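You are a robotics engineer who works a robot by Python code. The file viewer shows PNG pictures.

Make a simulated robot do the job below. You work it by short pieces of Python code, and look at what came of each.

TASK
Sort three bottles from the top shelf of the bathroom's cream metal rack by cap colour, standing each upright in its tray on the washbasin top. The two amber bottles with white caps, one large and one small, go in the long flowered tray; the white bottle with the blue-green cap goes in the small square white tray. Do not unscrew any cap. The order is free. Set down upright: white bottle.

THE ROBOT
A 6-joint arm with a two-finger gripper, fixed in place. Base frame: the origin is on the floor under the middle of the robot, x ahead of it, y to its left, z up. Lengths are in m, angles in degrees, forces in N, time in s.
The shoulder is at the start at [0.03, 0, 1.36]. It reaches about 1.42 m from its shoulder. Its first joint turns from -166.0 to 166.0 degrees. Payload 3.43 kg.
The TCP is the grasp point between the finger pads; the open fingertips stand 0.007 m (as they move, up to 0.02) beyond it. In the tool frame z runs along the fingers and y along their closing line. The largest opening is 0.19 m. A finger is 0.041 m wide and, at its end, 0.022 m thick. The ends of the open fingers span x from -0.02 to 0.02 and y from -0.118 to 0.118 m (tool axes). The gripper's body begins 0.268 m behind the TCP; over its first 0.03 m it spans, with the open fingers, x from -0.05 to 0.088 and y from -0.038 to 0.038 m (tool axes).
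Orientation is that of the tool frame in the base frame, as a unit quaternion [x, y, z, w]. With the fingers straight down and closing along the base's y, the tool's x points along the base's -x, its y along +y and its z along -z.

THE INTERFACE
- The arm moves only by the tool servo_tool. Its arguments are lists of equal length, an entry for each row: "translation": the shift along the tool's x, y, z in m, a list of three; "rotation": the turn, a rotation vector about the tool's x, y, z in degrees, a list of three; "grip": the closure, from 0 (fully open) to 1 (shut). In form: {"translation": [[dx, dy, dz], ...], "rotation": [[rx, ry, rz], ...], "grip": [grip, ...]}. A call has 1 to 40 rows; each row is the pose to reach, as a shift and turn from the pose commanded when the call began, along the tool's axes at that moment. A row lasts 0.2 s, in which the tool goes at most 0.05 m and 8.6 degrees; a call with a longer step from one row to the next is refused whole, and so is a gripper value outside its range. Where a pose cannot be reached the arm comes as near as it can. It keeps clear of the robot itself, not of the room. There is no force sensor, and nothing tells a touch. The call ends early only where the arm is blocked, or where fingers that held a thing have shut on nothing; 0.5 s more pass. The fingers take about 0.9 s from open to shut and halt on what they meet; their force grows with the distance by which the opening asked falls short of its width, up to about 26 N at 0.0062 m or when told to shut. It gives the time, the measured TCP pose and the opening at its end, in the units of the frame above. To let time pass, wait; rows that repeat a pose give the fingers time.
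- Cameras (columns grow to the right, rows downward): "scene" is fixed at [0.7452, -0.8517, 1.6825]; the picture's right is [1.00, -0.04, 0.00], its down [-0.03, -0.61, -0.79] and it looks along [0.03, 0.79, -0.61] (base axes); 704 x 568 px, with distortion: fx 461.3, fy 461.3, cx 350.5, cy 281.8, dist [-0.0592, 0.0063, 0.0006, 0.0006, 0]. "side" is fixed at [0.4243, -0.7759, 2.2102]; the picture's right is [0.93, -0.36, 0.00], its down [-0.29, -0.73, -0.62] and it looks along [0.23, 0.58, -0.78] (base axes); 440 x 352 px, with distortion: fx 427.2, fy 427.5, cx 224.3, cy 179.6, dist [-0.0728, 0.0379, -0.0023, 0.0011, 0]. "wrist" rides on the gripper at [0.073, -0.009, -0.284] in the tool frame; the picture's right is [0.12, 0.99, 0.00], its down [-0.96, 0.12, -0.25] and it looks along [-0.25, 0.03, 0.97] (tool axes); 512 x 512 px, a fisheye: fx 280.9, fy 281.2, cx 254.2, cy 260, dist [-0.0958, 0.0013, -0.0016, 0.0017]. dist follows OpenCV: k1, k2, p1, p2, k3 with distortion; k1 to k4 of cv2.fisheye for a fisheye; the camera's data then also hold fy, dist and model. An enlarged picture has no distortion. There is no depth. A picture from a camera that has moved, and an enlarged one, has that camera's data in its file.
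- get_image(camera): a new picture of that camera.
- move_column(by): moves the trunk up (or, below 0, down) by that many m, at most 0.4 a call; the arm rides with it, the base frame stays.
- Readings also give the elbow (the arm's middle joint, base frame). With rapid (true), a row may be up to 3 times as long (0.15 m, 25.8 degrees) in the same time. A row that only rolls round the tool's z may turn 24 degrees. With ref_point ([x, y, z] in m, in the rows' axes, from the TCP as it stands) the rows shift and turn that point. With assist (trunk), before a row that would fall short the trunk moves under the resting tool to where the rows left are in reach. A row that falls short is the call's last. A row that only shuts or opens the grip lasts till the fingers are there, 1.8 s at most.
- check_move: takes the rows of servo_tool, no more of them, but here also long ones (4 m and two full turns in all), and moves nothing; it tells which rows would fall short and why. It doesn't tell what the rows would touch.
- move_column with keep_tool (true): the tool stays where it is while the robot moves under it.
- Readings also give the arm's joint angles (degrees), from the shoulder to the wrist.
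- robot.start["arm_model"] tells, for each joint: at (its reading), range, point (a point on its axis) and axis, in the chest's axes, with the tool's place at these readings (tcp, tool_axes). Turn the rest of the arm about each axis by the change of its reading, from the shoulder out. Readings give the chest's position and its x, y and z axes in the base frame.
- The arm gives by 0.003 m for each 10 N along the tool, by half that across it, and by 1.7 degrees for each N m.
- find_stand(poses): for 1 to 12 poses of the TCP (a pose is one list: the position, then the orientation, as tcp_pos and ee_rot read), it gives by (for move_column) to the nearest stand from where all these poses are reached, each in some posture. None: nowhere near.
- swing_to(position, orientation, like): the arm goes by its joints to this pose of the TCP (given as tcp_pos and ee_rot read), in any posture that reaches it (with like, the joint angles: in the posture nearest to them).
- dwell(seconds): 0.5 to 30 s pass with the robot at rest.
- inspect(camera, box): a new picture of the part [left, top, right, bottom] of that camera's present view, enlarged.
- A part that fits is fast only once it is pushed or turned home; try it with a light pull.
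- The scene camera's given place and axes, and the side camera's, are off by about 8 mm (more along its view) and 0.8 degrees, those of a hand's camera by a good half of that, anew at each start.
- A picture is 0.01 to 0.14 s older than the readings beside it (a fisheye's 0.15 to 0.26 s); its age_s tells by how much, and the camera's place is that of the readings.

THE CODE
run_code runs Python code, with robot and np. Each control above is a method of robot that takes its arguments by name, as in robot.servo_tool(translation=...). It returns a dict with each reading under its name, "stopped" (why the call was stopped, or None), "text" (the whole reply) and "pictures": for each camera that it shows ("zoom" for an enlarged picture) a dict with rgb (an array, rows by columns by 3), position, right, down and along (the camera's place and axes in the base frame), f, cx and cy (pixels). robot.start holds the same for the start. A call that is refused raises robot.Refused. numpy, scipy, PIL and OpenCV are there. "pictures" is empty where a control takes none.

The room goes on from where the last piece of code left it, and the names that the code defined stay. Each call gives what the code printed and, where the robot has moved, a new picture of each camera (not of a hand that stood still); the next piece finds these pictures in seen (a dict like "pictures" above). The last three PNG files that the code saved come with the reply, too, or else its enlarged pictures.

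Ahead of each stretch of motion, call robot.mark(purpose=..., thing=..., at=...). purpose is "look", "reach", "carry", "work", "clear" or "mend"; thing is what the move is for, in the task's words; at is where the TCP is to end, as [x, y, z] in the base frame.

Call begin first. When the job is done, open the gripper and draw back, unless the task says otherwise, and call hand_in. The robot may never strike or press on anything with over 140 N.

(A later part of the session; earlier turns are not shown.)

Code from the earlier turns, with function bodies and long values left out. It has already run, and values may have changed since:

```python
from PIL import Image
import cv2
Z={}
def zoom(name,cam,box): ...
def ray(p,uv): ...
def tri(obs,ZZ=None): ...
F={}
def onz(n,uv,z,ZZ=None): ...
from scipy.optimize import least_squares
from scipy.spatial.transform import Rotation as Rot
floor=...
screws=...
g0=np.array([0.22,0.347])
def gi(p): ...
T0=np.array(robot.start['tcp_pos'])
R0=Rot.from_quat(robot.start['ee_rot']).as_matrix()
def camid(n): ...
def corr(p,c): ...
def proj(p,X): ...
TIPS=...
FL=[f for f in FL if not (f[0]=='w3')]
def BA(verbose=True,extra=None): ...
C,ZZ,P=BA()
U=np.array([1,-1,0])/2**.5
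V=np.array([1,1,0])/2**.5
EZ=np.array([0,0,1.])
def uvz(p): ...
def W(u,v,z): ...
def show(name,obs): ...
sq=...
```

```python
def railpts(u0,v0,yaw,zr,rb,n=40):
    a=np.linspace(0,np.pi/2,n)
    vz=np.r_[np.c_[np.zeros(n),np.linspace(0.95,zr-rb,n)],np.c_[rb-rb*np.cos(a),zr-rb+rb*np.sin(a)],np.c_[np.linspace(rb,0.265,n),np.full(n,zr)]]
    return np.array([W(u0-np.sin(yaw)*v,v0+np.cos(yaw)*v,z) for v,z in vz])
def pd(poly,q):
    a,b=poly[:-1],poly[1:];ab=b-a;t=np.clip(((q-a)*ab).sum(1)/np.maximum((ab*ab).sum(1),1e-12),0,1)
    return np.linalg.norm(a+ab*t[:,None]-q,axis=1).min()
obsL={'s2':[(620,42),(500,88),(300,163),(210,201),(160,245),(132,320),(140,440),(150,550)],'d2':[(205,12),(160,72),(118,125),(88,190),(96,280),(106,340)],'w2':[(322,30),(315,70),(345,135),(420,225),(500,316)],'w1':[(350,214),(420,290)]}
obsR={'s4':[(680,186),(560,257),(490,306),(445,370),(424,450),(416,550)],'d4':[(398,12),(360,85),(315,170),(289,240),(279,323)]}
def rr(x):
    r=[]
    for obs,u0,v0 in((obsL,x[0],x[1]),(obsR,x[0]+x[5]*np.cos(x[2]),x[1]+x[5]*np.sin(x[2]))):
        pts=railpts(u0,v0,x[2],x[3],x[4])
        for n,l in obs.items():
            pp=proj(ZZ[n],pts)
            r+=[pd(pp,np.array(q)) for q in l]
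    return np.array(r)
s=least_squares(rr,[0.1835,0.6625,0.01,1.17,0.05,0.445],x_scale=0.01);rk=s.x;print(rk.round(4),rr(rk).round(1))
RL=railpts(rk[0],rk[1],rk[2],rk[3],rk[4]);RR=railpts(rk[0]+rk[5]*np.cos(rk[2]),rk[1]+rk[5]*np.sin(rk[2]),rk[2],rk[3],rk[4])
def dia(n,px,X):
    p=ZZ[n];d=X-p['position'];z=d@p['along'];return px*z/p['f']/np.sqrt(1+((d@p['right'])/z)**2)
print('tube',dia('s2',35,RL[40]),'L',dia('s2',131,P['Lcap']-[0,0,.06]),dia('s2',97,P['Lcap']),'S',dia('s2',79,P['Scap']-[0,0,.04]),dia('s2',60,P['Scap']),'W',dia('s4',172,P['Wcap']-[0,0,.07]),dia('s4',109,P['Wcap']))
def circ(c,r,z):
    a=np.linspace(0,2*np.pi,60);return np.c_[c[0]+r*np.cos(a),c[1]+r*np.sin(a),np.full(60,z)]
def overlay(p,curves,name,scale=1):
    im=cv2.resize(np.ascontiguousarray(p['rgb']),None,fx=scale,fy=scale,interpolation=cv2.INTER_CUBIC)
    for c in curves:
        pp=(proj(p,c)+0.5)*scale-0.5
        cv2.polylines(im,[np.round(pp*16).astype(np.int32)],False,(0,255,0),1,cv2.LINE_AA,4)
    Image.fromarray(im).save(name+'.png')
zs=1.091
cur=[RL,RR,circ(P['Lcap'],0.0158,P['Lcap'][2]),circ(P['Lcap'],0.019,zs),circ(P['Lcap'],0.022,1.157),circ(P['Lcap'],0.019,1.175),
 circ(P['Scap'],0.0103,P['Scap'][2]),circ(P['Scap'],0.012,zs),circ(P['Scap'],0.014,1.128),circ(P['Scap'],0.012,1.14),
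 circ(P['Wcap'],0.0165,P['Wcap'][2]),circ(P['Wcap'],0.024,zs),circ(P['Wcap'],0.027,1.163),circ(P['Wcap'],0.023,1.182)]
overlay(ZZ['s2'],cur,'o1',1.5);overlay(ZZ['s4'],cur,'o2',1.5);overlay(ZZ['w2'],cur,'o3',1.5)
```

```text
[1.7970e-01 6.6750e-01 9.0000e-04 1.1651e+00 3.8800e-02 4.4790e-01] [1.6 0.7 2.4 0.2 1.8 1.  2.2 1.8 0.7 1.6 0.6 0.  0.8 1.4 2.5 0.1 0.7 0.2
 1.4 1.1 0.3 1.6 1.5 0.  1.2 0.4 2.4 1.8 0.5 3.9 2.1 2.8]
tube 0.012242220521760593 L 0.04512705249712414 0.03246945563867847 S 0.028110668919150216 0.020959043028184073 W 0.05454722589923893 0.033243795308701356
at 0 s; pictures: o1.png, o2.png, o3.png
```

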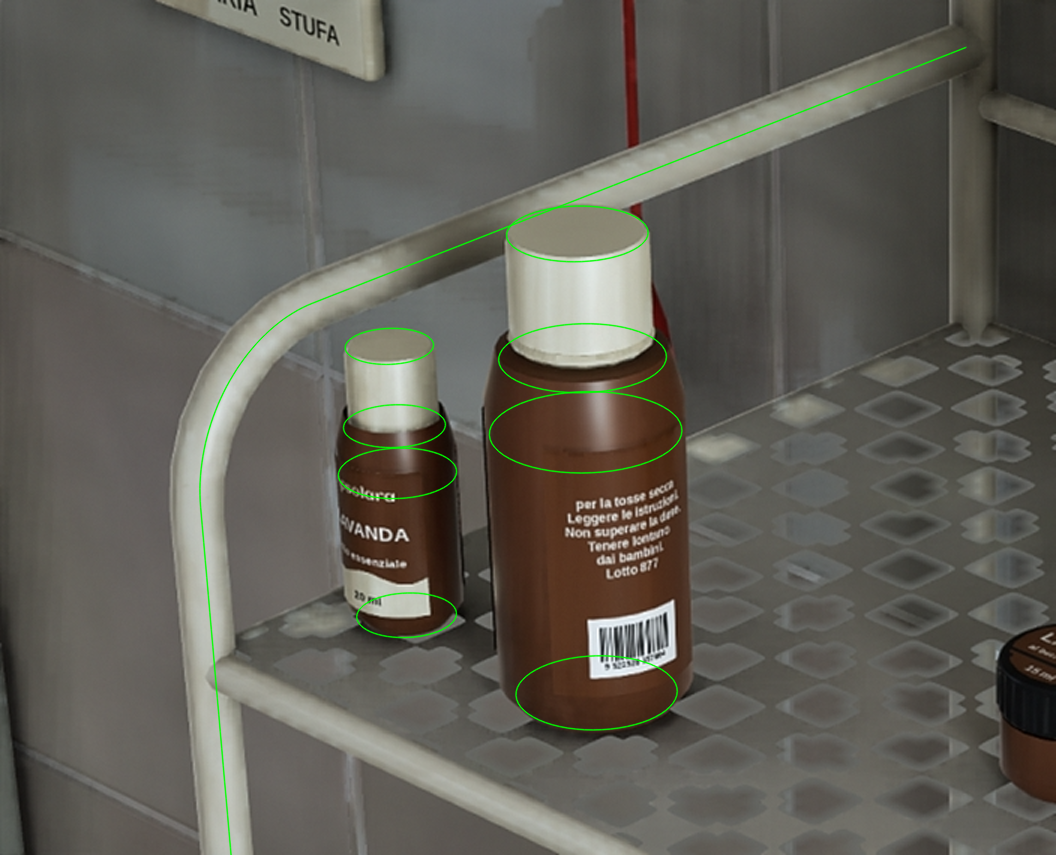

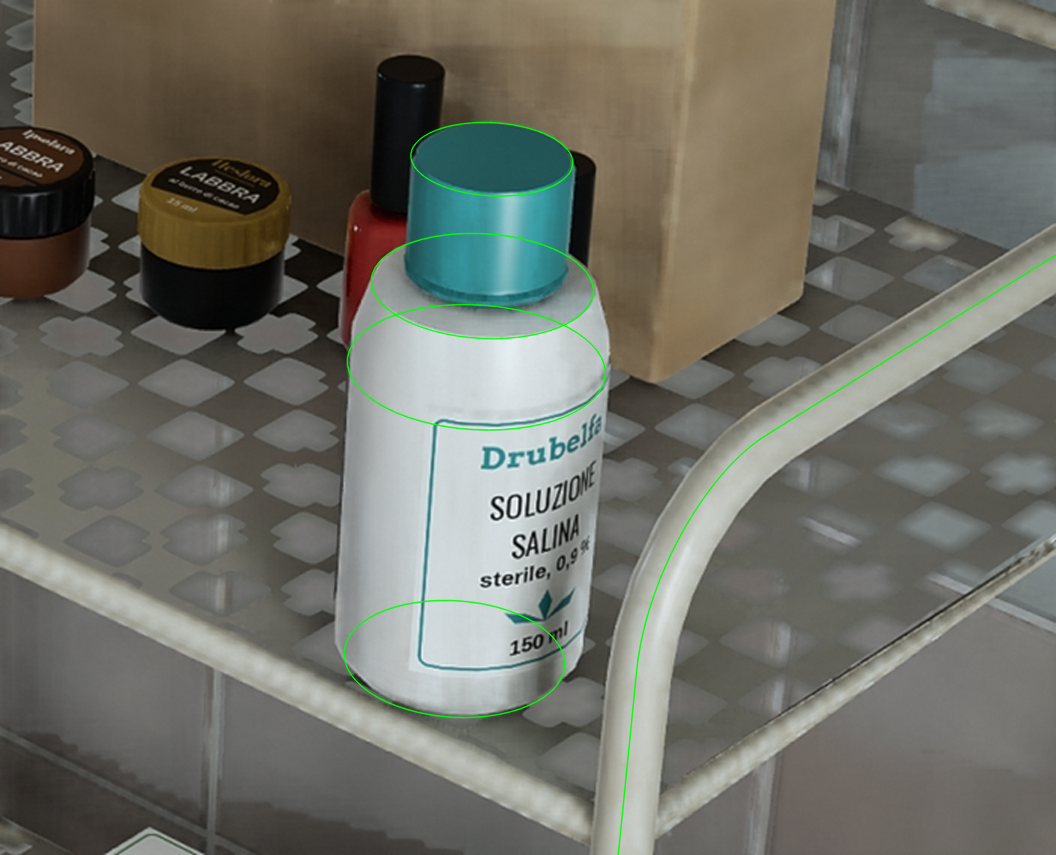

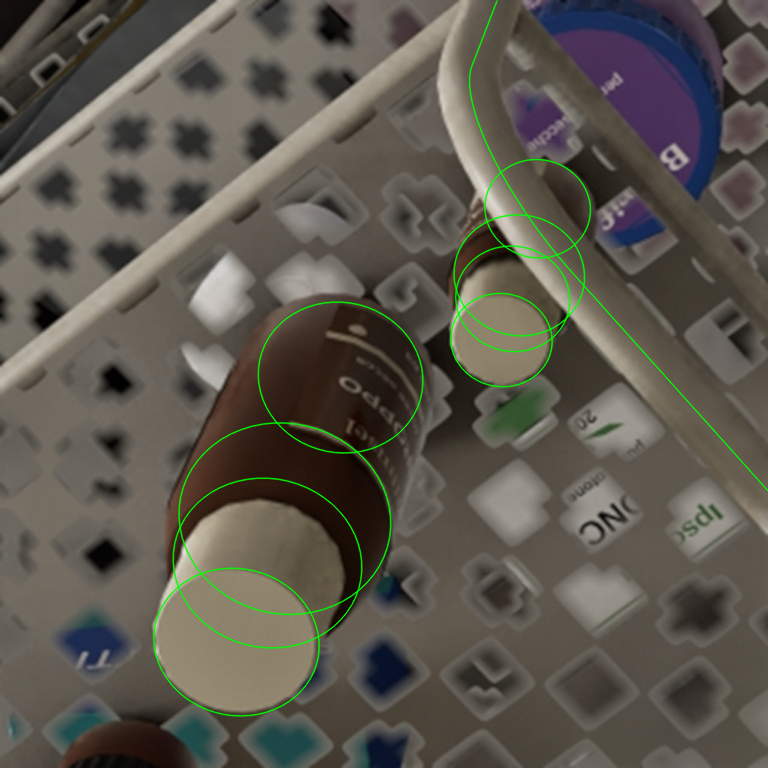

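```python
zoom('s8','scene',[435,430,515,505])
zoom('d8','side',[318,265,364,308])
zoom('w11','wrist',[62,313,94,345])
```

```text
s8 (570, 704, 3) {'position': array([ 0.7452, -0.8517,  1.6825]), 'right': array([ 0.999, -0.044,  0.   ]), 'down': array([-0.0269, -0.6113, -0.7909]), 'along': array([ 0.0348,  0.7902, -0.6119]), 'f': 3350.0, 'cx': -566.4, 'cy': -1084.4, 'age_s': 0.089}
d8 (351, 440, 3) {'position': array([ 0.4243, -0.7759,  2.2102]), 'right': array([ 0.9315, -0.3637,  0.    ]), 'down': array([-0.2854, -0.7309, -0.6199]), 'along': array([ 0.2255,  0.5774, -0.7847]), 'f': 3382.7, 'cx': -713.7, 'cy': -681.0, 'age_s': 0.07}
w11 (512, 512, 3) {'position': array([0.3954, 0.405 , 1.6758]), 'right': array([-1.181e-01,  9.930e-01,  9.000e-04]), 'down': array([0.9622, 0.1142, 0.2473]), 'along': array([ 0.2454,  0.0301, -0.969 ]), 'f': 1910.0, 'cx': 1800.6, 'cy': -353.7, 'age_s': 0.166}
at 0 s; pictures: s8.png, d8.png, w11.png
```

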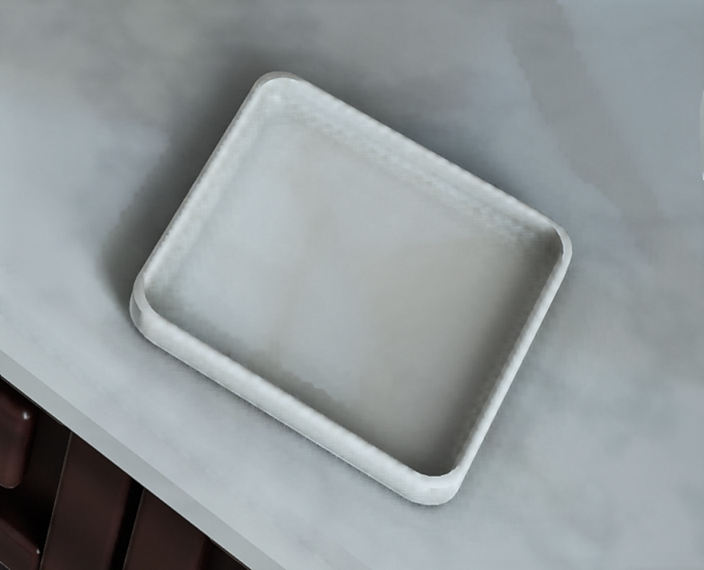

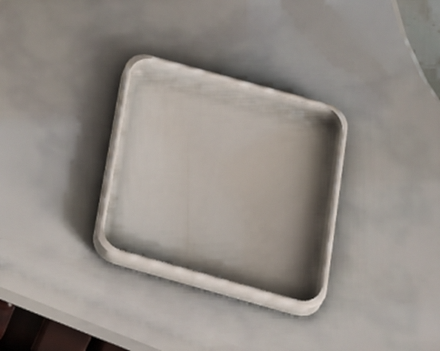

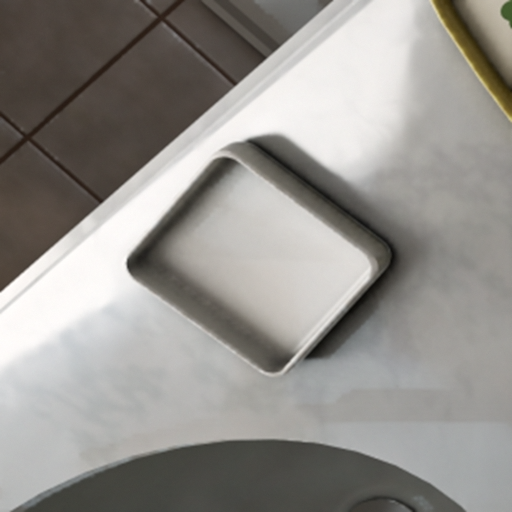

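```python
zoom('s9','scene',[340,380,420,450])
zoom('s10','scene',[400,345,480,415])
zoom('d9','side',[250,240,305,292])
```

```text
s9 (570, 704, 3) {'position': array([ 0.7452, -0.8517,  1.6825]), 'right': array([ 0.999, -0.044,  0.   ]), 'down': array([-0.0269, -0.6113, -0.7909]), 'along': array([ 0.0348,  0.7902, -0.6119]), 'f': 3693.9, 'cx': 113.9, 'cy': -788.4, 'age_s': 0.089}
s10 (570, 704, 3) {'position': array([ 0.7452, -0.8517,  1.6825]), 'right': array([ 0.999, -0.044,  0.   ]), 'down': array([-0.0269, -0.6113, -0.7909]), 'along': array([ 0.0348,  0.7902, -0.6119]), 'f': 3698.4, 'cx': -370.6, 'cy': -507.7, 'age_s': 0.089}
d9 (351, 440, 3) {'position': array([ 0.4243, -0.7759,  2.2102]), 'right': array([ 0.9315, -0.3637,  0.    ]), 'down': array([-0.2854, -0.7309, -0.6199]), 'along': array([ 0.2255,  0.5774, -0.7847]), 'f': 2835.0, 'cx': -135.3, 'cy': -401.5, 'age_s': 0.07}
at 0 s; pictures: s9.png, s10.png, d9.png
```

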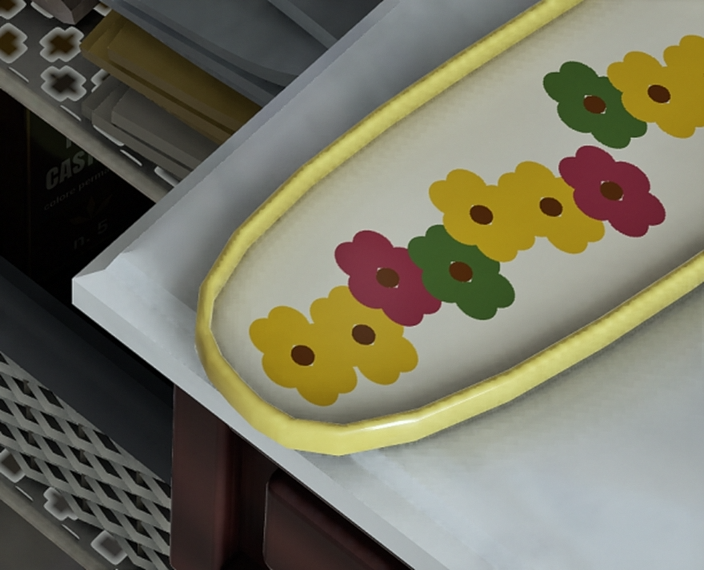

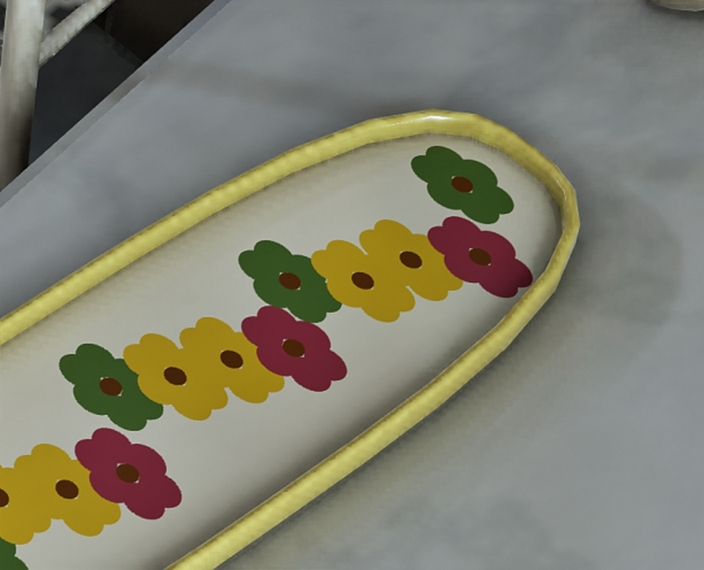

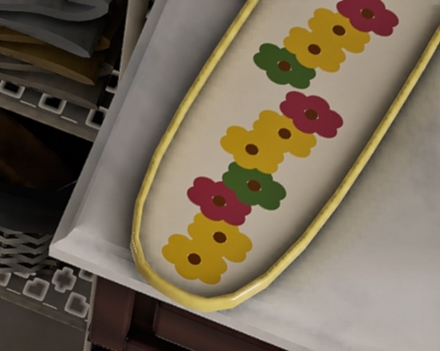

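```python
ZZ={n:corr(p,C[camid(n)]) for n,p in Z.items()}
def rsq(cx,cy,yaw,a,b,r,z):
    pts=[]
    for k,(sx,sy) in enumerate(((1,1),(-1,1),(-1,-1),(1,-1))):
        t=np.linspace(k*np.pi/2,(k+1)*np.pi/2,8);pts+=list(np.c_[sx*(a-r)+r*np.cos(t),sy*(b-r)+r*np.sin(t)])
    pts=np.array(pts+[pts[0]]);c,s=np.cos(yaw),np.sin(yaw)
    return np.c_[cx+pts[:,0]*c-pts[:,1]*s,cy+pts[:,0]*s+pts[:,1]*c,np.full(len(pts),z)]
obs={'s8':[(277,71),(360,111),(480,180),(571,247),(530,342),(490,420),(435,485),(135,290),(190,191),(230,126)],
 'd8':[(143,54),(230,77),(310,98),(347,125),(338,200),(330,265),(305,306),(99,232),(112,150),(122,90)],
 'w11':[(126,263),(200,326),(275,376),(330,322),(378,268),(228,151),(170,208)]}
def rs(x):
    pts=rsq(x[0],x[1],x[2],x[3],x[3],x[4],x[5]);return np.array([pd(proj(ZZ[n],pts),np.array(q)) for n,l in obs.items() for q in l])
s=least_squares(rs,[1.035,-0.337,np.radians(-39),0.05,0.008,0.79],x_scale=0.01);sqp=s.x;print(sqp.round(4),rs(sqp).round(1))
cur=[rsq(*sqp[:4],sqp[3],sqp[4],sqp[5]),rsq(*sqp[:4],sqp[3],sqp[4],sqp[5]-0.015)]
overlay(ZZ['s8'],cur,'o1',1.3);overlay(ZZ['w11'],cur,'o2',1.5)
show('counter top corner',{'s9':(118,258),'d9':(72,230)})
show('counter low corner',{'s9':(73,278),'d9':(50,244)})
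show('fl0',{'s9':(302,355),'d9':(194,258),'w3':(355,142)})
for uv in [(200,310),(310,178),(450,80),(330,437),(520,362),(690,275)]:print(onz('s9',uv,0.797,ZZ).round(3))
for uv in [(435,120),(570,215),(200,205),(400,420)]:print(onz('s10',uv,0.797,ZZ).round(3))
def toolR(close_az,lean):
    # close_az: azimuth of tool y (deg); lean>0: hand leans toward tool -x side of the down pose
    Rd=Rot.from_quat([0,1,0,0]);return (Rot.from_euler('z',close_az-90,degrees=True)*Rot.from_euler('y',lean,degrees=True)*Rd)
for az,ln in((45,0),(45,25),(45,-30)):print(az,ln,toolR(az,ln).as_matrix().round(2).T)
am=robot.start['arm_model']
def fk(q,chest=np.array(robot.start['chest position'])):
    pts=[np.array(p) for p in am['point']];ax=[np.array(a) for a in am['axis']]
    R=np.eye(3);t=np.zeros(3);J=[]
    for i in range(7):
        J.append(R@pts[i]+t+chest)
        if i==2:continue
        Ri=Rot.from_rotvec(ax[i]/np.linalg.norm(ax[i])*np.radians(q[i]-am['at'][i])).as_matrix()
        t=t+R@(pts[i]-Ri@pts[i]);R=R@Ri
    return R@np.array(am['tcp'])+t+chest,R@np.array(am['tool_axes']).T,J
idx=[0,1,3,4,5,6]
def ik(p,R,q0):
    def f(x):
        q=np.zeros(7);q[idx]=x;a,b,_=fk(q);return np.r_[(a-p),0.3*Rot.from_matrix(R.as_matrix().T@b).as_rotvec()]
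    rg=np.array(am['range'])[idx]
    s=least_squares(f,np.clip(np.array(q0)[idx],rg[:,0]+.01,rg[:,1]-.01),bounds=(rg[:,0],rg[:,1]),xtol=1e-12,ftol=1e-12,gtol=1e-12);q=np.zeros(7);q[idx]=s.x;return q,np.linalg.norm(s.fun)
q0=robot.start['joint angles']
for nm,p,az,ln in(('L',[0.6914,0.3167,1.15],45,0),('Lp',[0.97,-0.107,0.845],45,0),('Lp',[0.97,-0.107,0.845],45,-15),('S',[0.6448,0.3587,1.123],45,25),('Sp',[0.89,-0.165,0.817],10,25),('Sp',[0.89,-0.165,0.817],0,25),('Sp',[0.89,-0.165,0.817],25,22),('W',[0.888,0.09,1.152],45,-25),('W',[0.888,0.09,1.152],60,-25),('Wp',[1.035,-0.337,0.84],50,-25),('Wp',[1.035,-0.337,0.84],60,-20)):
    q,e=ik(np.array(p),toolR(az,ln),q0);print(nm,az,ln,q.round(1),round(e,4))
```

```text
[ 1.0355 -0.3375 -0.6695  0.0498  0.0099  0.7912] [1.3 0.5 1.5 0.6 2.  0.5 0.9 0.9 1.  0.2 1.4 0.6 1.  0.8 0.6 0.7 1.1 1.
 0.5 0.4 1.7 2.  2.4 4.8 1.4 1.6 0.6]
counter top corner [ 0.7737 -0.171   0.7735] uvz [0.668  0.4262 0.7735] [0.2, 0.2]
counter low corner [ 0.7605 -0.171   0.7652] uvz [0.6587 0.4168 0.7652] [0.4, 0.4]
fl0 [ 0.8258 -0.2157  0.7857] uvz [0.7364 0.4314 0.7857] [0.6, 0.3, 0.6]
[ 0.796 -0.208  0.797]
[ 0.832 -0.162  0.797]
[ 0.878 -0.126  0.797]
[ 0.83  -0.252  0.797]
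[ 0.886 -0.229  0.797]
[ 0.94  -0.201  0.797]
[ 1.046 -0.031  0.797]
[ 1.08  -0.074  0.797]
[ 0.961 -0.065  0.797]
[ 1.008 -0.153  0.797]
45 0 [[-0.71  0.71  0.  ]
 [ 0.71  0.71  0.  ]
 [ 0.    0.   -1.  ]]
45 25 [[-0.64  0.64  0.42]
 [ 0.71  0.71  0.  ]
 [-0.3   0.3  -0.91]]
45 -30 [[-0.61  0.61 -0.5 ]
 [ 0.71  0.71 -0.  ]
 [ 0.35 -0.35 -0.87]]
L 45 0 [-25.6  35.7   0.   92.9   0.   51.5  70.6] 0.0
Lp 45 0 [ 6.5 75.4  0.  48.2 -0.  56.4 38.5] 0.0
Lp 45 -15 [  2.1  67.6   0.   70.6 -19.3  32.2  58.4] 0.0
S 45 25 [-17.6  42.9   0.   88.1  24.8  63.4  48.5] 0.0
Sp 10 25 [20.8 81.9  0.  42.1 22.6 70.9 48.9] 0.0
Sp 0 25 [21.6 78.   0.  52.1 26.3 62.3 53.5] 0.0
Sp 25 22 [18.3 85.7  0.  31.5 16.1 78.8 41.3] 0.0
W 45 -25 [-16.2  40.4   0.   89.  -32.9  43.   84.1] 0.0
W 60 -25 [-14.1  37.3   0.   95.4 -32.5  33.2  69.4] 0.0
Wp 50 -25 [ 14.5  73.2   0.   60.9 -25.3  25.3  46.5] 0.0
Wp 60 -20 [16.8 74.5  0.  55.1 -8.7 31.2 19.9] 0.0
at 0 s; pictures: o1.png, o2.png
```

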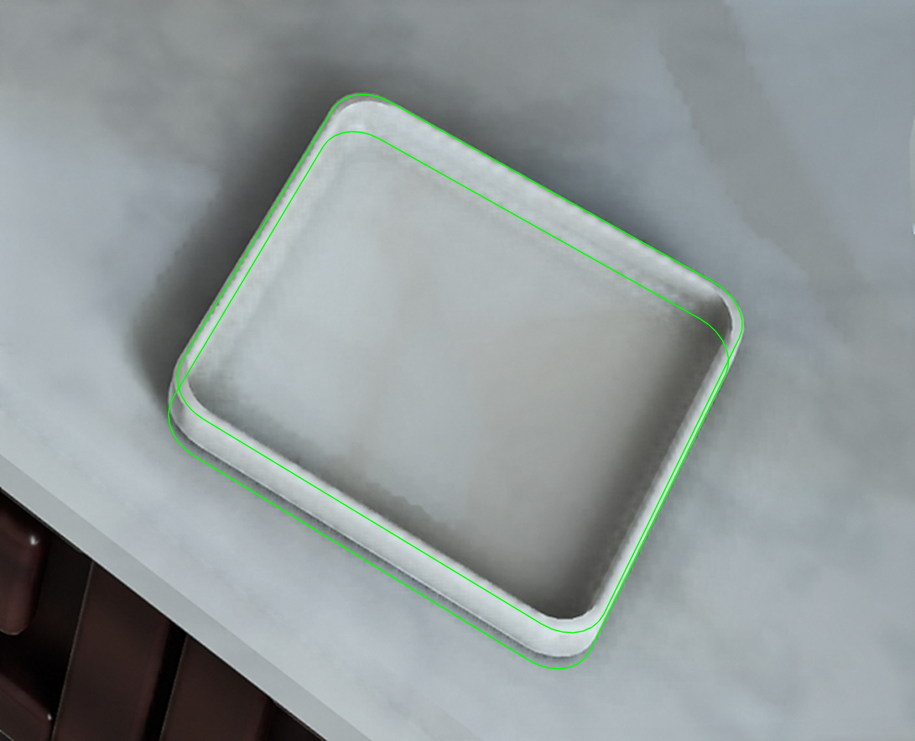

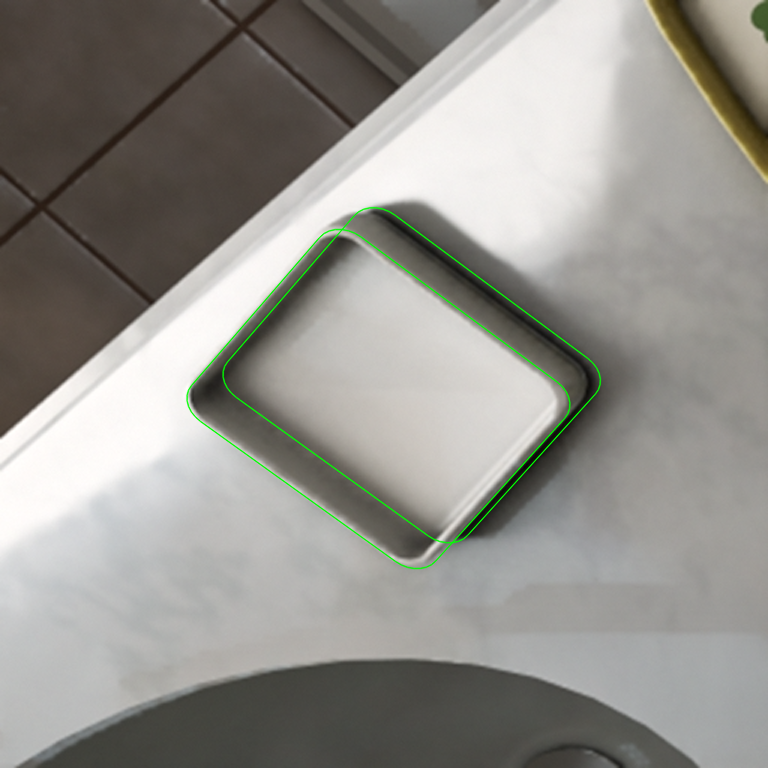

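```python
from scipy.spatial.transform import Slerp
from scipy.ndimage import gaussian_filter1d
ST={'p':T0.copy(),'R':Rot.from_matrix(R0),'g':0.0,'last':robot.start}
def g_of(w):return float(np.clip(1-w/0.19,0,1))
def smooth(t):t=np.clip(t,0,1);return t*t*(3-2*t)
def plan(wps,R1=None,g1=None,rspan=(0,1),gspan=(0,1),rad=0.04,vmax=0.22,acc=0.35,vend=None,slow=0.0,vstart=None,slow0=0.0):
    pts=[ST['p']]+[np.array(w,float) for w in wps]
    path=[pts[0]]
    for i in range(1,len(pts)-1):
        a,b,c=pts[i-1:i+2];r=rad[i-1] if hasattr(rad,'__len__') else rad
        la,lc=np.linalg.norm(a-b),np.linalg.norm(c-b)
        r1=min(r,la*(0.5 if i>1 else 0.9));r2=min(r,lc*(0.5 if i<len(pts)-2 else 0.9))
        p1=b+(a-b)/la*r1;p2=b+(c-b)/lc*r2
        for t in np.linspace(0,1,20):path.append((1-t)**2*p1+2*t*(1-t)*b+t*t*p2)
    path.append(pts[-1]);path=np.array(path)
    s=np.r_[0,np.cumsum(np.linalg.norm(np.diff(path,axis=0),axis=1))];L=s[-1]
    ss=np.linspace(0,L,800)
    R1=R1 if R1 is not None else ST['R'];g1=ST['g'] if g1 is None else g1
    rv=(ST['R'].inv()*R1).as_rotvec()
    fr=lambda x:smooth((x/L-rspan[0])/(rspan[1]-rspan[0]))
    v=np.full(len(ss),vmax,float)
    w=np.gradient(fr(ss),ss)*np.linalg.norm(rv);v=np.minimum(v,np.radians(38)/np.maximum(w,1e-6))
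    if vend:v[ss>L-slow]=np.minimum(v[ss>L-slow],vend)
    if vstart:v[ss<slow0]=np.minimum(v[ss<slow0],vstart)
    v[0]=v[-1]=0;ds=ss[1]
    for i in range(1,len(v)):v[i]=min(v[i],np.sqrt(v[i-1]**2+2*acc*ds))
    for i in range(len(v)-2,-1,-1):v[i]=min(v[i],np.sqrt(v[i+1]**2+2*acc*ds))
    t=np.r_[0,np.cumsum(2*ds/(v[1:]+v[:-1]))];n=int(np.ceil(t[-1]/0.2))
    sk=np.interp(np.arange(1,n+1)/n*t[-1],t,ss)
    Pk=np.stack([np.interp(sk,s,path[:,i]) for i in range(3)],1)
    return [(Pk[i],ST['R']*Rot.from_rotvec(rv*fr(sk[i])),ST['g']+(g1-ST['g'])*float(np.clip((sk[i]/L-gspan[0])/(gspan[1]-gspan[0]),0,1))) for i in range(n)]
def args(rows):
    Ri=ST['R'].inv()
    return dict(translation=[Ri.apply(p-ST['p']).tolist() for p,R,g in rows],rotation=[(Ri*R).as_rotvec(degrees=True).tolist() for p,R,g in rows],grip=[float(g) for p,R,g in rows])
def check(rows):
    r=robot.check_move(**args(rows));print(len(rows),'rows;',r['text']);return r
def go(rows):
    r=robot.servo_tool(**args(rows))
    ST['p'],ST['R'],ST['g']=rows[-1][0].copy(),rows[-1][1],rows[-1][2];ST['last']=r
    print(r['text']);print('stopped:',r['stopped'],'err mm',((np.array(r['tcp_pos'])-ST['p'])*1000).round(1),'deg',(Rot.from_quat(r['ee_rot'])*ST['R'].inv()).as_rotvec(degrees=True).round(2))
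    return r
L=P['Lcap']
tgt=np.array([L[0],L[1],1.245])
rows=plan([[L[0]-0.01,L[1]+0.004,1.32],tgt],toolR(45,0),g_of(0.085),rspan=(0,0.85),gspan=(0,0.8),rad=0.06)
c=check(rows)
robot.mark(purpose='reach',thing='large amber bottle',at=[float(L[0]),float(L[1]),1.15])
r=go(rows)
```

```text
12 rows; every row is in reach
time: 3.6
tcp_pos: [0.6911, 0.3148, 1.2471]
ee_rot: [0.382, 0.924, 0.001, 0.001]
width: 0.0845
joint angles: [-25.6, 30.8, 0.0, 87.3, -0.1, 61.8, 70.6]
elbow: [0.3288, 0.1435, 1.823]
joints allow a turn about the tool's z of: [100.0, -240.0]
trunk travel left (down, up): [-0.337, 0.103]
chest position: [0.0009, 0.0001, 1.3588]
chest axes: [[1.0, 0.0002, -0.0006], [-0.0002, 1.0, 0.0], [0.0006, 0.0, 1.0]]
stopped: None err mm [-0.3 -1.9  2.1] deg [ 0.06 -0.15  0.08]
at 4 s; pictures: scene, wrist, side
```

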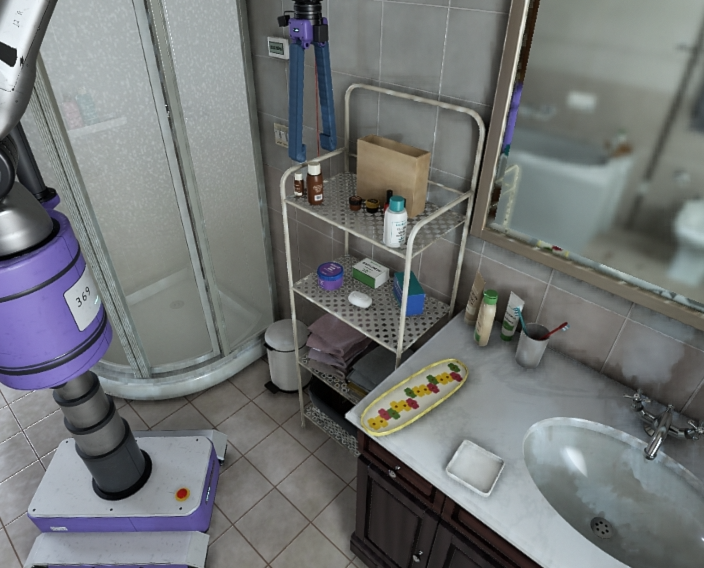

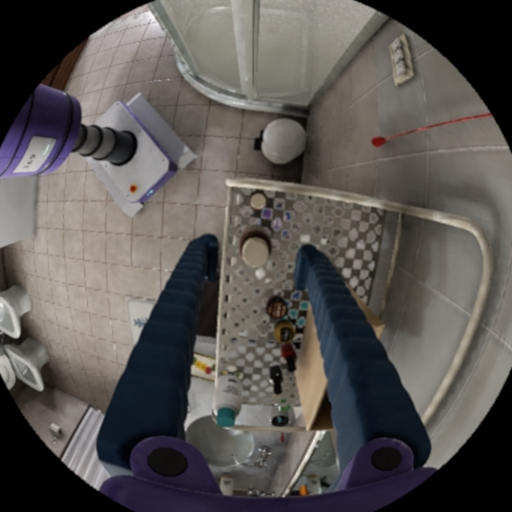

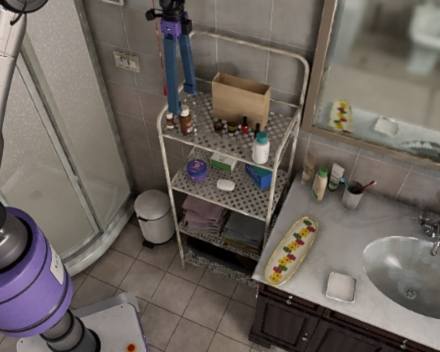

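```python
def zoom(name,cam,box,curves=None,scale=1.5):
    r=robot.inspect(camera=cam,box=box)
    p=r['pictures']['zoom']; Z[name]=p; ZZ[name]=corr(p,C[camid(name)])
    if curves is None: Image.fromarray(p['rgb']).save(name+'.png')
    else: overlay(ZZ[name],curves,name,scale)
    return p
POSE1=(np.array(r['tcp_pos']),Rot.from_quat(r['ee_rot']).as_matrix())
zoom('w12','wrist',[195,170,325,300])
zoom('w13','wrist',[200,290,330,435])
zoom('s11','scene',[270,120,370,210])
for n,ks in(('w12',('Lcap','Scap')),('w13',('Wcap','lip1','lip2','nailR'))):
    for k in ks:print(n,k,proj(ZZ[n],P[k]).round(1),Z[n]['f'])
```

```text
w12 Lcap [240.5 332.3] 1029.5
w12 Scap [249.3 132.5] 1029.5
w13 Wcap [124.1 435.6] 746.7
w13 lip1 [282.8  53.5] 746.7
w13 lip2 [303.3 125.3] 746.7
w13 nailR [328.2 232.9] 746.7
at 4 s; pictures: w12.png, w13.png, s11.png
```

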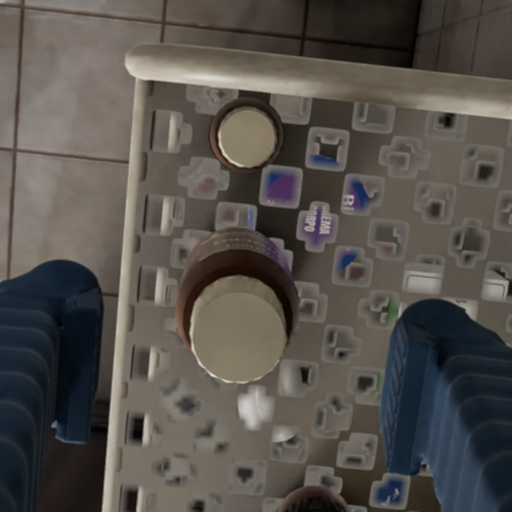

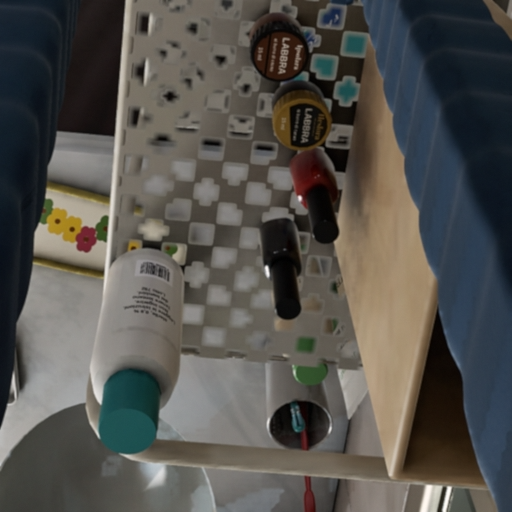

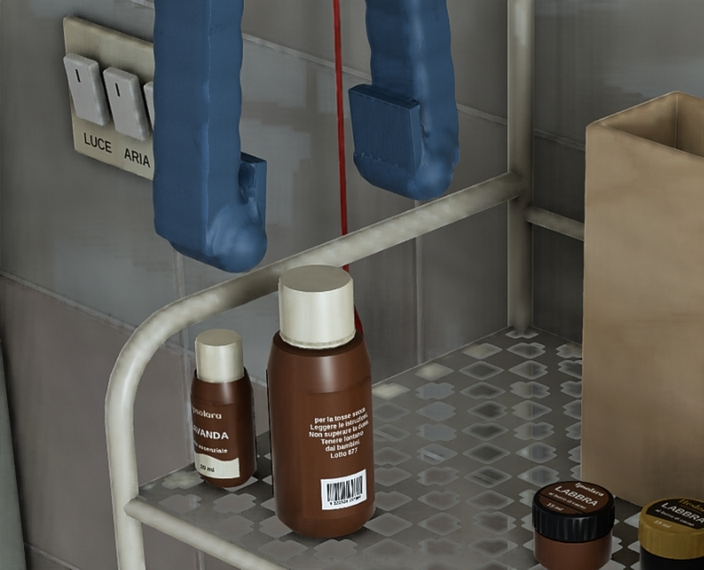

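```python
F['Lcap']['w12']=(238.5,337);F['Scap']['w12']=(247.5,137)
F['Wcap']['w13']=(127,432);F['lip1']['w13']=(281,56);F['lip2']['w13']=(302,125);F['nailR']['w13']=(326,232)
F['boxFR']['w13']=(395,477)
C,ZZ,P=BA()
for k in('Lcap','Scap','Wcap'):print(k,uvz(P[k]).round(4))
T1,R1=POSE1
for nm,o in {'far pad near corner +x':{'s11':(350,87),'w12':(406,345)},'far pad near corner -x':{'s11':(409,108),'w12':(385,471)},'near pad near corner -x':{'s11':(266,160),'w12':(88,443)},'far pad tip +x':{'s11':(355,165),'w12':(400,318)}}.items():
    x,e=tri(o,ZZ);print(nm,(R1.T@(x-T1)).round(4),e)
print('Lcap in tool',(R1.T@(P['Lcap']-T1)).round(4))
```

```text
cost 47.8501201780574
[[ -9.2   3.  -25.4]
 [  4.2  -2.  -10.2]
 [ -3.4  -1.4  -7.6]] [[ 0.86  0.21 -0.3 ]
 [-0.1  -0.48  0.17]
 [ 0.14  0.06  0.63]]
[ 0.2107  0.3543  0.7873  0.1999  0.2401  0.1283  0.2393  0.018   0.0856
 -0.0368 -0.0102  0.0053 -0.    ]
('floor', 'w6', (386, 485)) [2.7 1.9]
('floor', 'w8', (507, 214)) [-2.5  0.6]
Lcap [0.691  0.3161 1.2046] [0.7 0.5 1.4]
Scap [0.6443 0.3583 1.16  ] [0.7 0.5 1.4]
Wcap [0.8883 0.0915 1.2096] [0.8 1.1 1.5]
fl0 [ 0.8245 -0.2167  0.7846] [1.  1.4 1.7]
fl8 [ 0.9445 -0.1242  0.7844] [1.1 1.4 1.7]
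fl15 [ 1.0509 -0.0489  0.7845] [1.2 1.6 1.7]
boxFL [0.8105 0.3502 1.2602] [1.2 0.9 1.7]
boxBL [0.8512 0.3921 1.2591] [1.2 0.9 1.6]
boxBR [0.9913 0.251  1.26  ] [1.6 4.  2.4]
boxFR [0.9499 0.2133 1.2584] [1.1 1.  1.5]
lip1 [0.8021 0.2739 1.1203] [0.9 0.8 1.5]
lip2 [0.8475 0.2554 1.1201] [0.9 0.8 1.6]
nailR [0.8901 0.235  1.1609] [0.9 0.8 1.5]
ctr [ 0.76   -0.1708  0.7623] [1.  1.3 1.9]
estop [ 0.2249 -0.0788  0.2492] [1.7 1.3 2.7]
Lcap [0.2651 0.7122 1.2046]
Scap [0.2022 0.7089 1.16  ]
Wcap [0.5634 0.6928 1.2096]
far pad near corner +x [ 0.019   0.0426 -0.0265] [0.4, 0.4]
far pad near corner -x [-0.0166  0.0425 -0.0259] [0.5, 0.5]
near pad near corner -x [-0.0166 -0.0391 -0.0257] [0.5, 0.5]
far pad tip +x [0.0198 0.046  0.0087] [0.6, 0.6]
Lcap in tool [0.001  0.0008 0.0425]
at 4 s; pictures: none, as the robot has not moved
```

```python
gL=np.array([0.6909,0.3160,1.146])
rows=plan([gL],None,g_of(0.066),vmax=0.15,acc=0.3)
rows.append((gL,rows[-1][1],g_of(0.035)))
robot.mark(purpose='reach',thing='large amber bottle',at=gL.tolist())
r=go(rows)
zoom('w14','wrist',[195,190,325,320])
zoom('s12','scene',[270,135,370,225]);
```

```text
time: 5.9
tcp_pos: [0.6905, 0.3158, 1.147]
ee_rot: [0.383, 0.924, -0.002, 0.001]
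width: 0.0445
joint angles: [-25.7, 35.5, 0.0, 93.1, -0.3, 51.5, 70.9]
elbow: [0.3613, 0.1592, 1.7995]
joints allow a turn about the tool's z of: [100.0, -240.0]
trunk travel left (down, up): [-0.337, 0.103]
chest position: [0.0012, 0.0002, 1.3588]
chest axes: [[1.0, 0.0001, -0.0008], [-0.0001, 1.0, -0.0001], [0.0008, 0.0001, 1.0]]
stopped: None err mm [-0.4 -0.2  1. ] deg [-0.26 -0.02 -0.03]
at 6 s; pictures: scene, wrist, side, w14.png, s12.png
```

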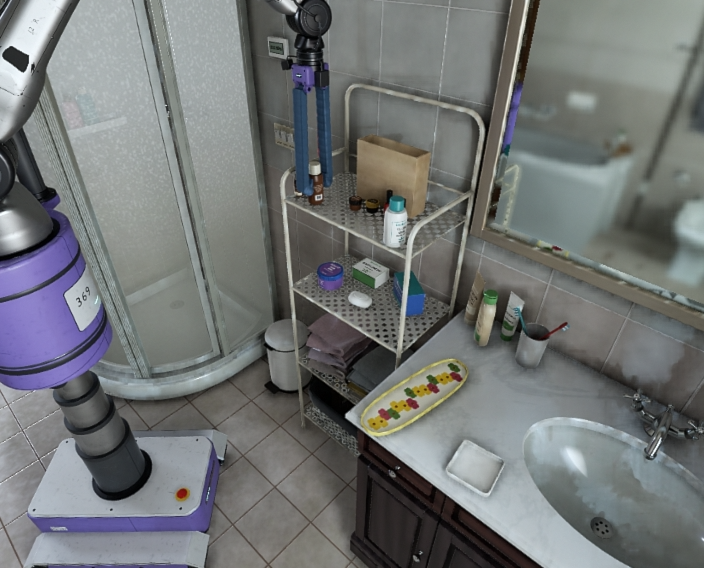

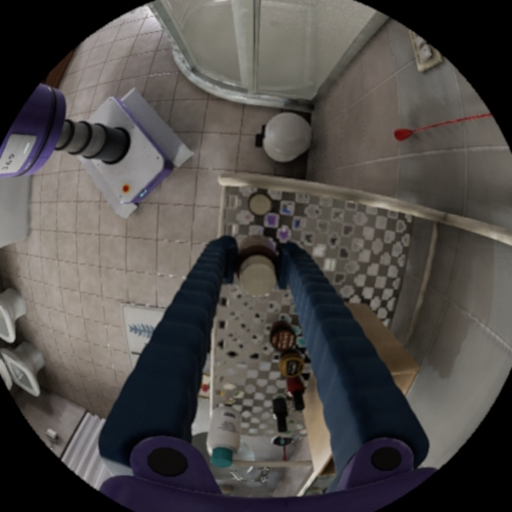

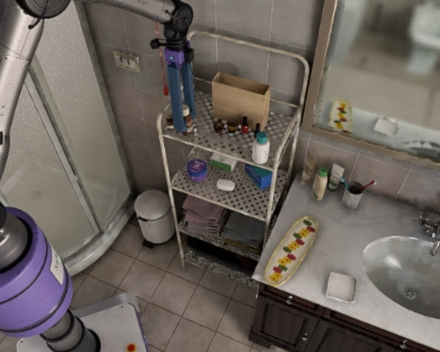

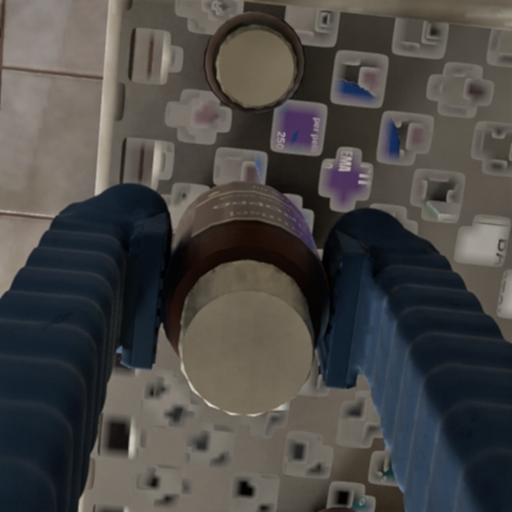

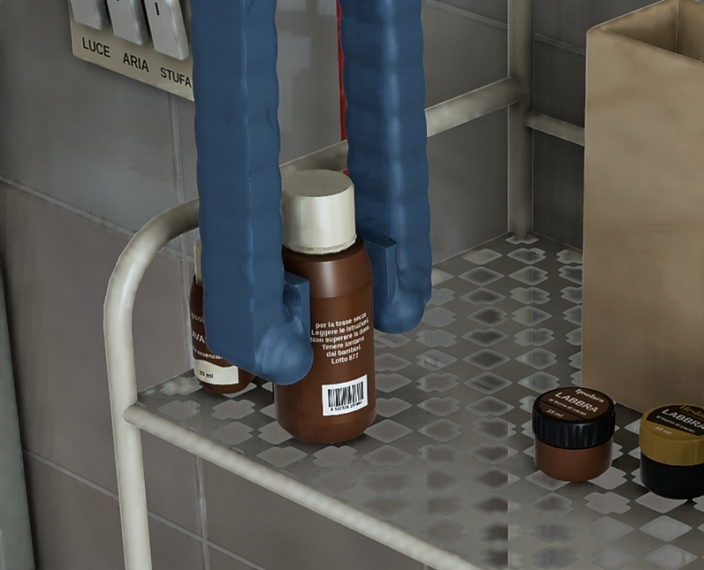

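```python
F['Scap']['w14']=(255.5,66)
pL=np.array([0.970,-0.114,0.862])
rows=plan([W(0.266,0.711,1.205),W(0.33,0.565,1.19),W(0.60,0.555,1.06),pL+[0,0,0.11],pL],None,None,rad=[0.035,0.08,0.1,0.07],vmax=0.23)
c=check(rows)
robot.mark(purpose='carry',thing='large amber bottle',at=[0.970,-0.114,0.84])
r=go(rows)
zoom('w15','wrist',[135,170,375,330])
zoom('s13','scene',[385,325,480,420]);zoom('d10','side',[262,195,332,275]);
```

```text
21 rows; every row is in reach
time: 10.5
tcp_pos: [0.9709, -0.1154, 0.8619]
ee_rot: [0.383, 0.924, -0.001, 0.0]
width: 0.0445
joint angles: [7.0, 73.9, 0.0, 48.9, -0.1, 57.1, 38.1]
elbow: [0.5866, -0.066, 1.4731]
joints allow a turn about the tool's z of: [130.0, -210.0]
trunk travel left (down, up): [-0.337, 0.103]
chest position: [0.0021, -0.0002, 1.3579]
chest axes: [[1.0, 0.0, -0.0014], [0.0, 1.0, 0.0], [0.0014, 0.0, 1.0]]
stopped: None err mm [ 0.9 -1.4 -0.1] deg [-0.11  0.04 -0.03]
at 11 s; pictures: scene, wrist, side, w15.png, s13.png, d10.png
```

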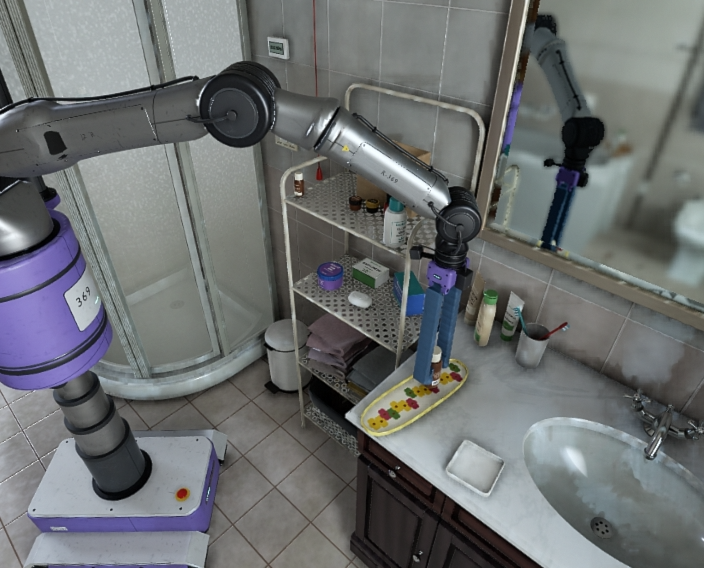

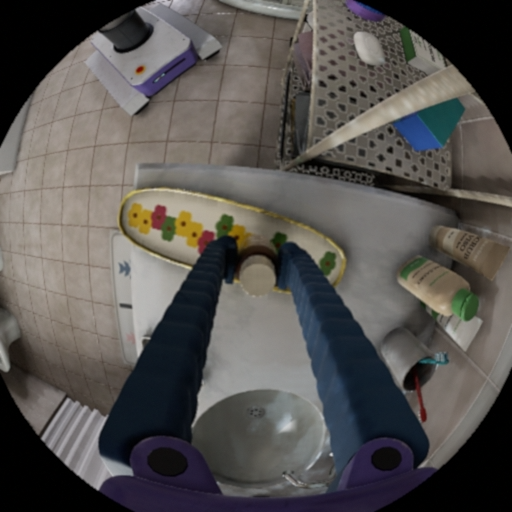

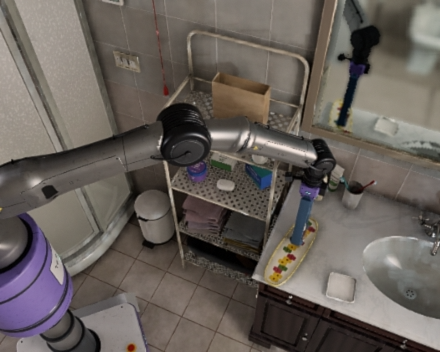

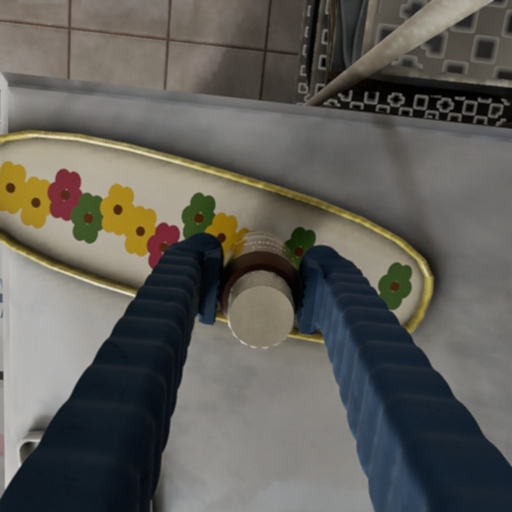

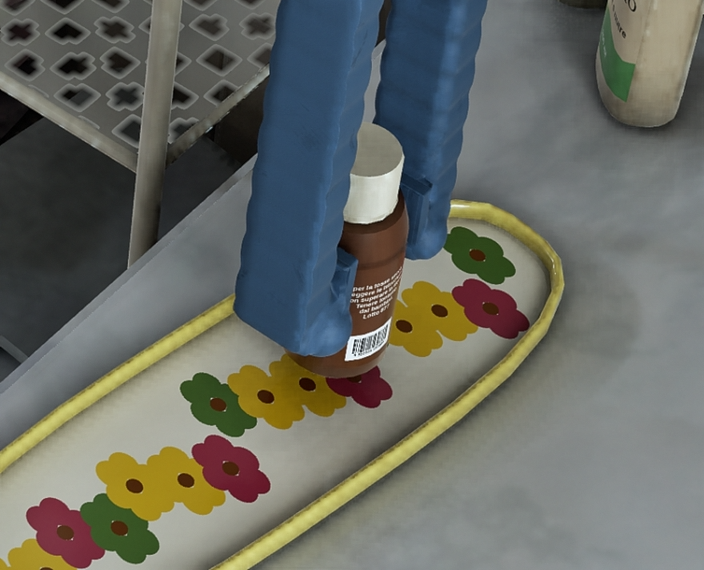

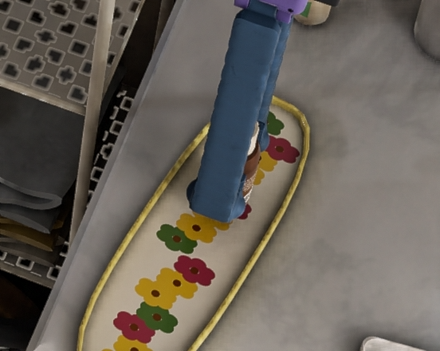

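```python
for k,uv in {'fl0':(10,188),'fl1':(36,202),'fl2':(65,195),'fl3':(88,218),'fl4':(118,210),'fl5':(140,231),'fl7':(198,218),'fl11':(299,251),'fl15':(395,286)}.items():
    print(k,(proj(ZZ['w15'],P[k])-uv).round(1));F[k]['w15']=uv
for k,uv in {'fl2':(65,532),'fl3':(119,528),'fl4':(134,486),'fl5':(186,480),'fl6':(230,468),'fl7':(218,405),'fl8':(265,397),'fl9':(307,384),'fl12':(403,326),'fl13':(439,311),'fl14':(490,309),'fl15':(478,255)}.items():
    F[k]['s13']=uv
C,ZZ,P=BA()
T2=ST['p'];
cur=[circ(T2,0.0158,T2[2]+0.0586),circ(T2,0.019,T2[2]-0.055),circ(T2,0.019,0.7845)]
overlay(ZZ['s13'],cur,'o1',1.5)
overlay(ZZ['s12'],[circ(gL,0.0158,gL[2]+0.0586),circ(gL,0.019,gL[2]-0.055)],'o2',1.5)
overlay(ZZ['w15'],cur,'o3',2)
for uv in [(50,134),(170,159),(280,191),(370,227),(428,285),(60,268),(130,292),(310,337)]:print(uvz(onz('w15',uv,0.797,ZZ)).round(3))
for uv in [(100,402),(200,325),(250,550),(400,450),(500,370),(557,280)]:print('s',uvz(onz('s13',uv,0.797,ZZ)).round(3))
print(uvz(pL))
```

```text
fl0 [-1.2 -2.7]
fl1 [-2.3 -1.5]
fl2 [-0.  -2.4]
fl3 [ 0.1 -1.9]
fl4 [ 0.4 -3. ]
fl5 [ 0.1 -2.2]
fl7 [ 1.  -1.9]
fl11 [ 0.9 -1.1]
fl15 [ 1. -1.]
cost 54.43866963903301
[[ -8.1   5.6 -27.9]
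 [  5.1   0.2 -13.7]
 [ -3.4  -1.2  -9.2]] [[ 0.94  0.2  -0.29]
 [-0.03 -0.48  0.2 ]
 [ 0.13  0.07  0.66]]
[ 0.2106  0.3547  0.7871  0.2001  0.2404  0.1285  0.2383  0.018   0.0857
 -0.038  -0.0108  0.0047  0.    ]
('floor', 'w6', (386, 485)) [2.6 1.8]
('floor', 'w8', (507, 214)) [-2.5  0.6]
Lcap [0.6915 0.316  1.2049] [0.7 0.5 1.3]
Scap [0.6449 0.3585 1.1602] [0.6 0.5 1.3]
Wcap [0.8893 0.0904 1.2098] [0.7 0.8 1.4]
fl0 [ 0.8255 -0.218   0.784 ] [0.7 0.7 1.6]
fl8 [ 0.945  -0.1255  0.7839] [0.7 0.8 1.6]
fl15 [ 1.0523 -0.0497  0.7839] [0.8 0.7 1.6]
boxFL [0.8115 0.3499 1.2608] [1.1 0.8 1.6]
boxBL [0.8522 0.392  1.2596] [1.1 0.8 1.5]
boxBR [0.9927 0.2506 1.2603] [1.5 4.  2.4]
boxFR [0.9512 0.2126 1.2588] [0.9 0.8 1.5]
lip1 [0.8028 0.2736 1.1204] [0.8 0.7 1.5]
lip2 [0.8484 0.255  1.1202] [0.8 0.7 1.5]
nailR [0.8911 0.2345 1.161 ] [0.7 0.7 1.4]
ctr [ 0.7606 -0.172   0.7617] [0.8 0.9 1.8]
estop [ 0.2247 -0.0792  0.2483] [1.5 1.2 2.6]
[0.698 0.462 0.797]
[0.706 0.541 0.797]
[0.719 0.616 0.797]
[0.736 0.68  0.797]
[0.773 0.728 0.797]
[0.788 0.47  0.797]
[0.8   0.519 0.797]
[0.82  0.65  0.797]
s [0.714 0.52  0.797]
s [0.719 0.582 0.797]
s [0.803 0.503 0.797]
s [0.819 0.584 0.797]
s [0.827 0.648 0.797]
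s [0.818 0.709 0.797]
[0.76650375 0.6052834  0.862     ]
at 11 s; pictures: o1.png, o2.png, o3.png
```

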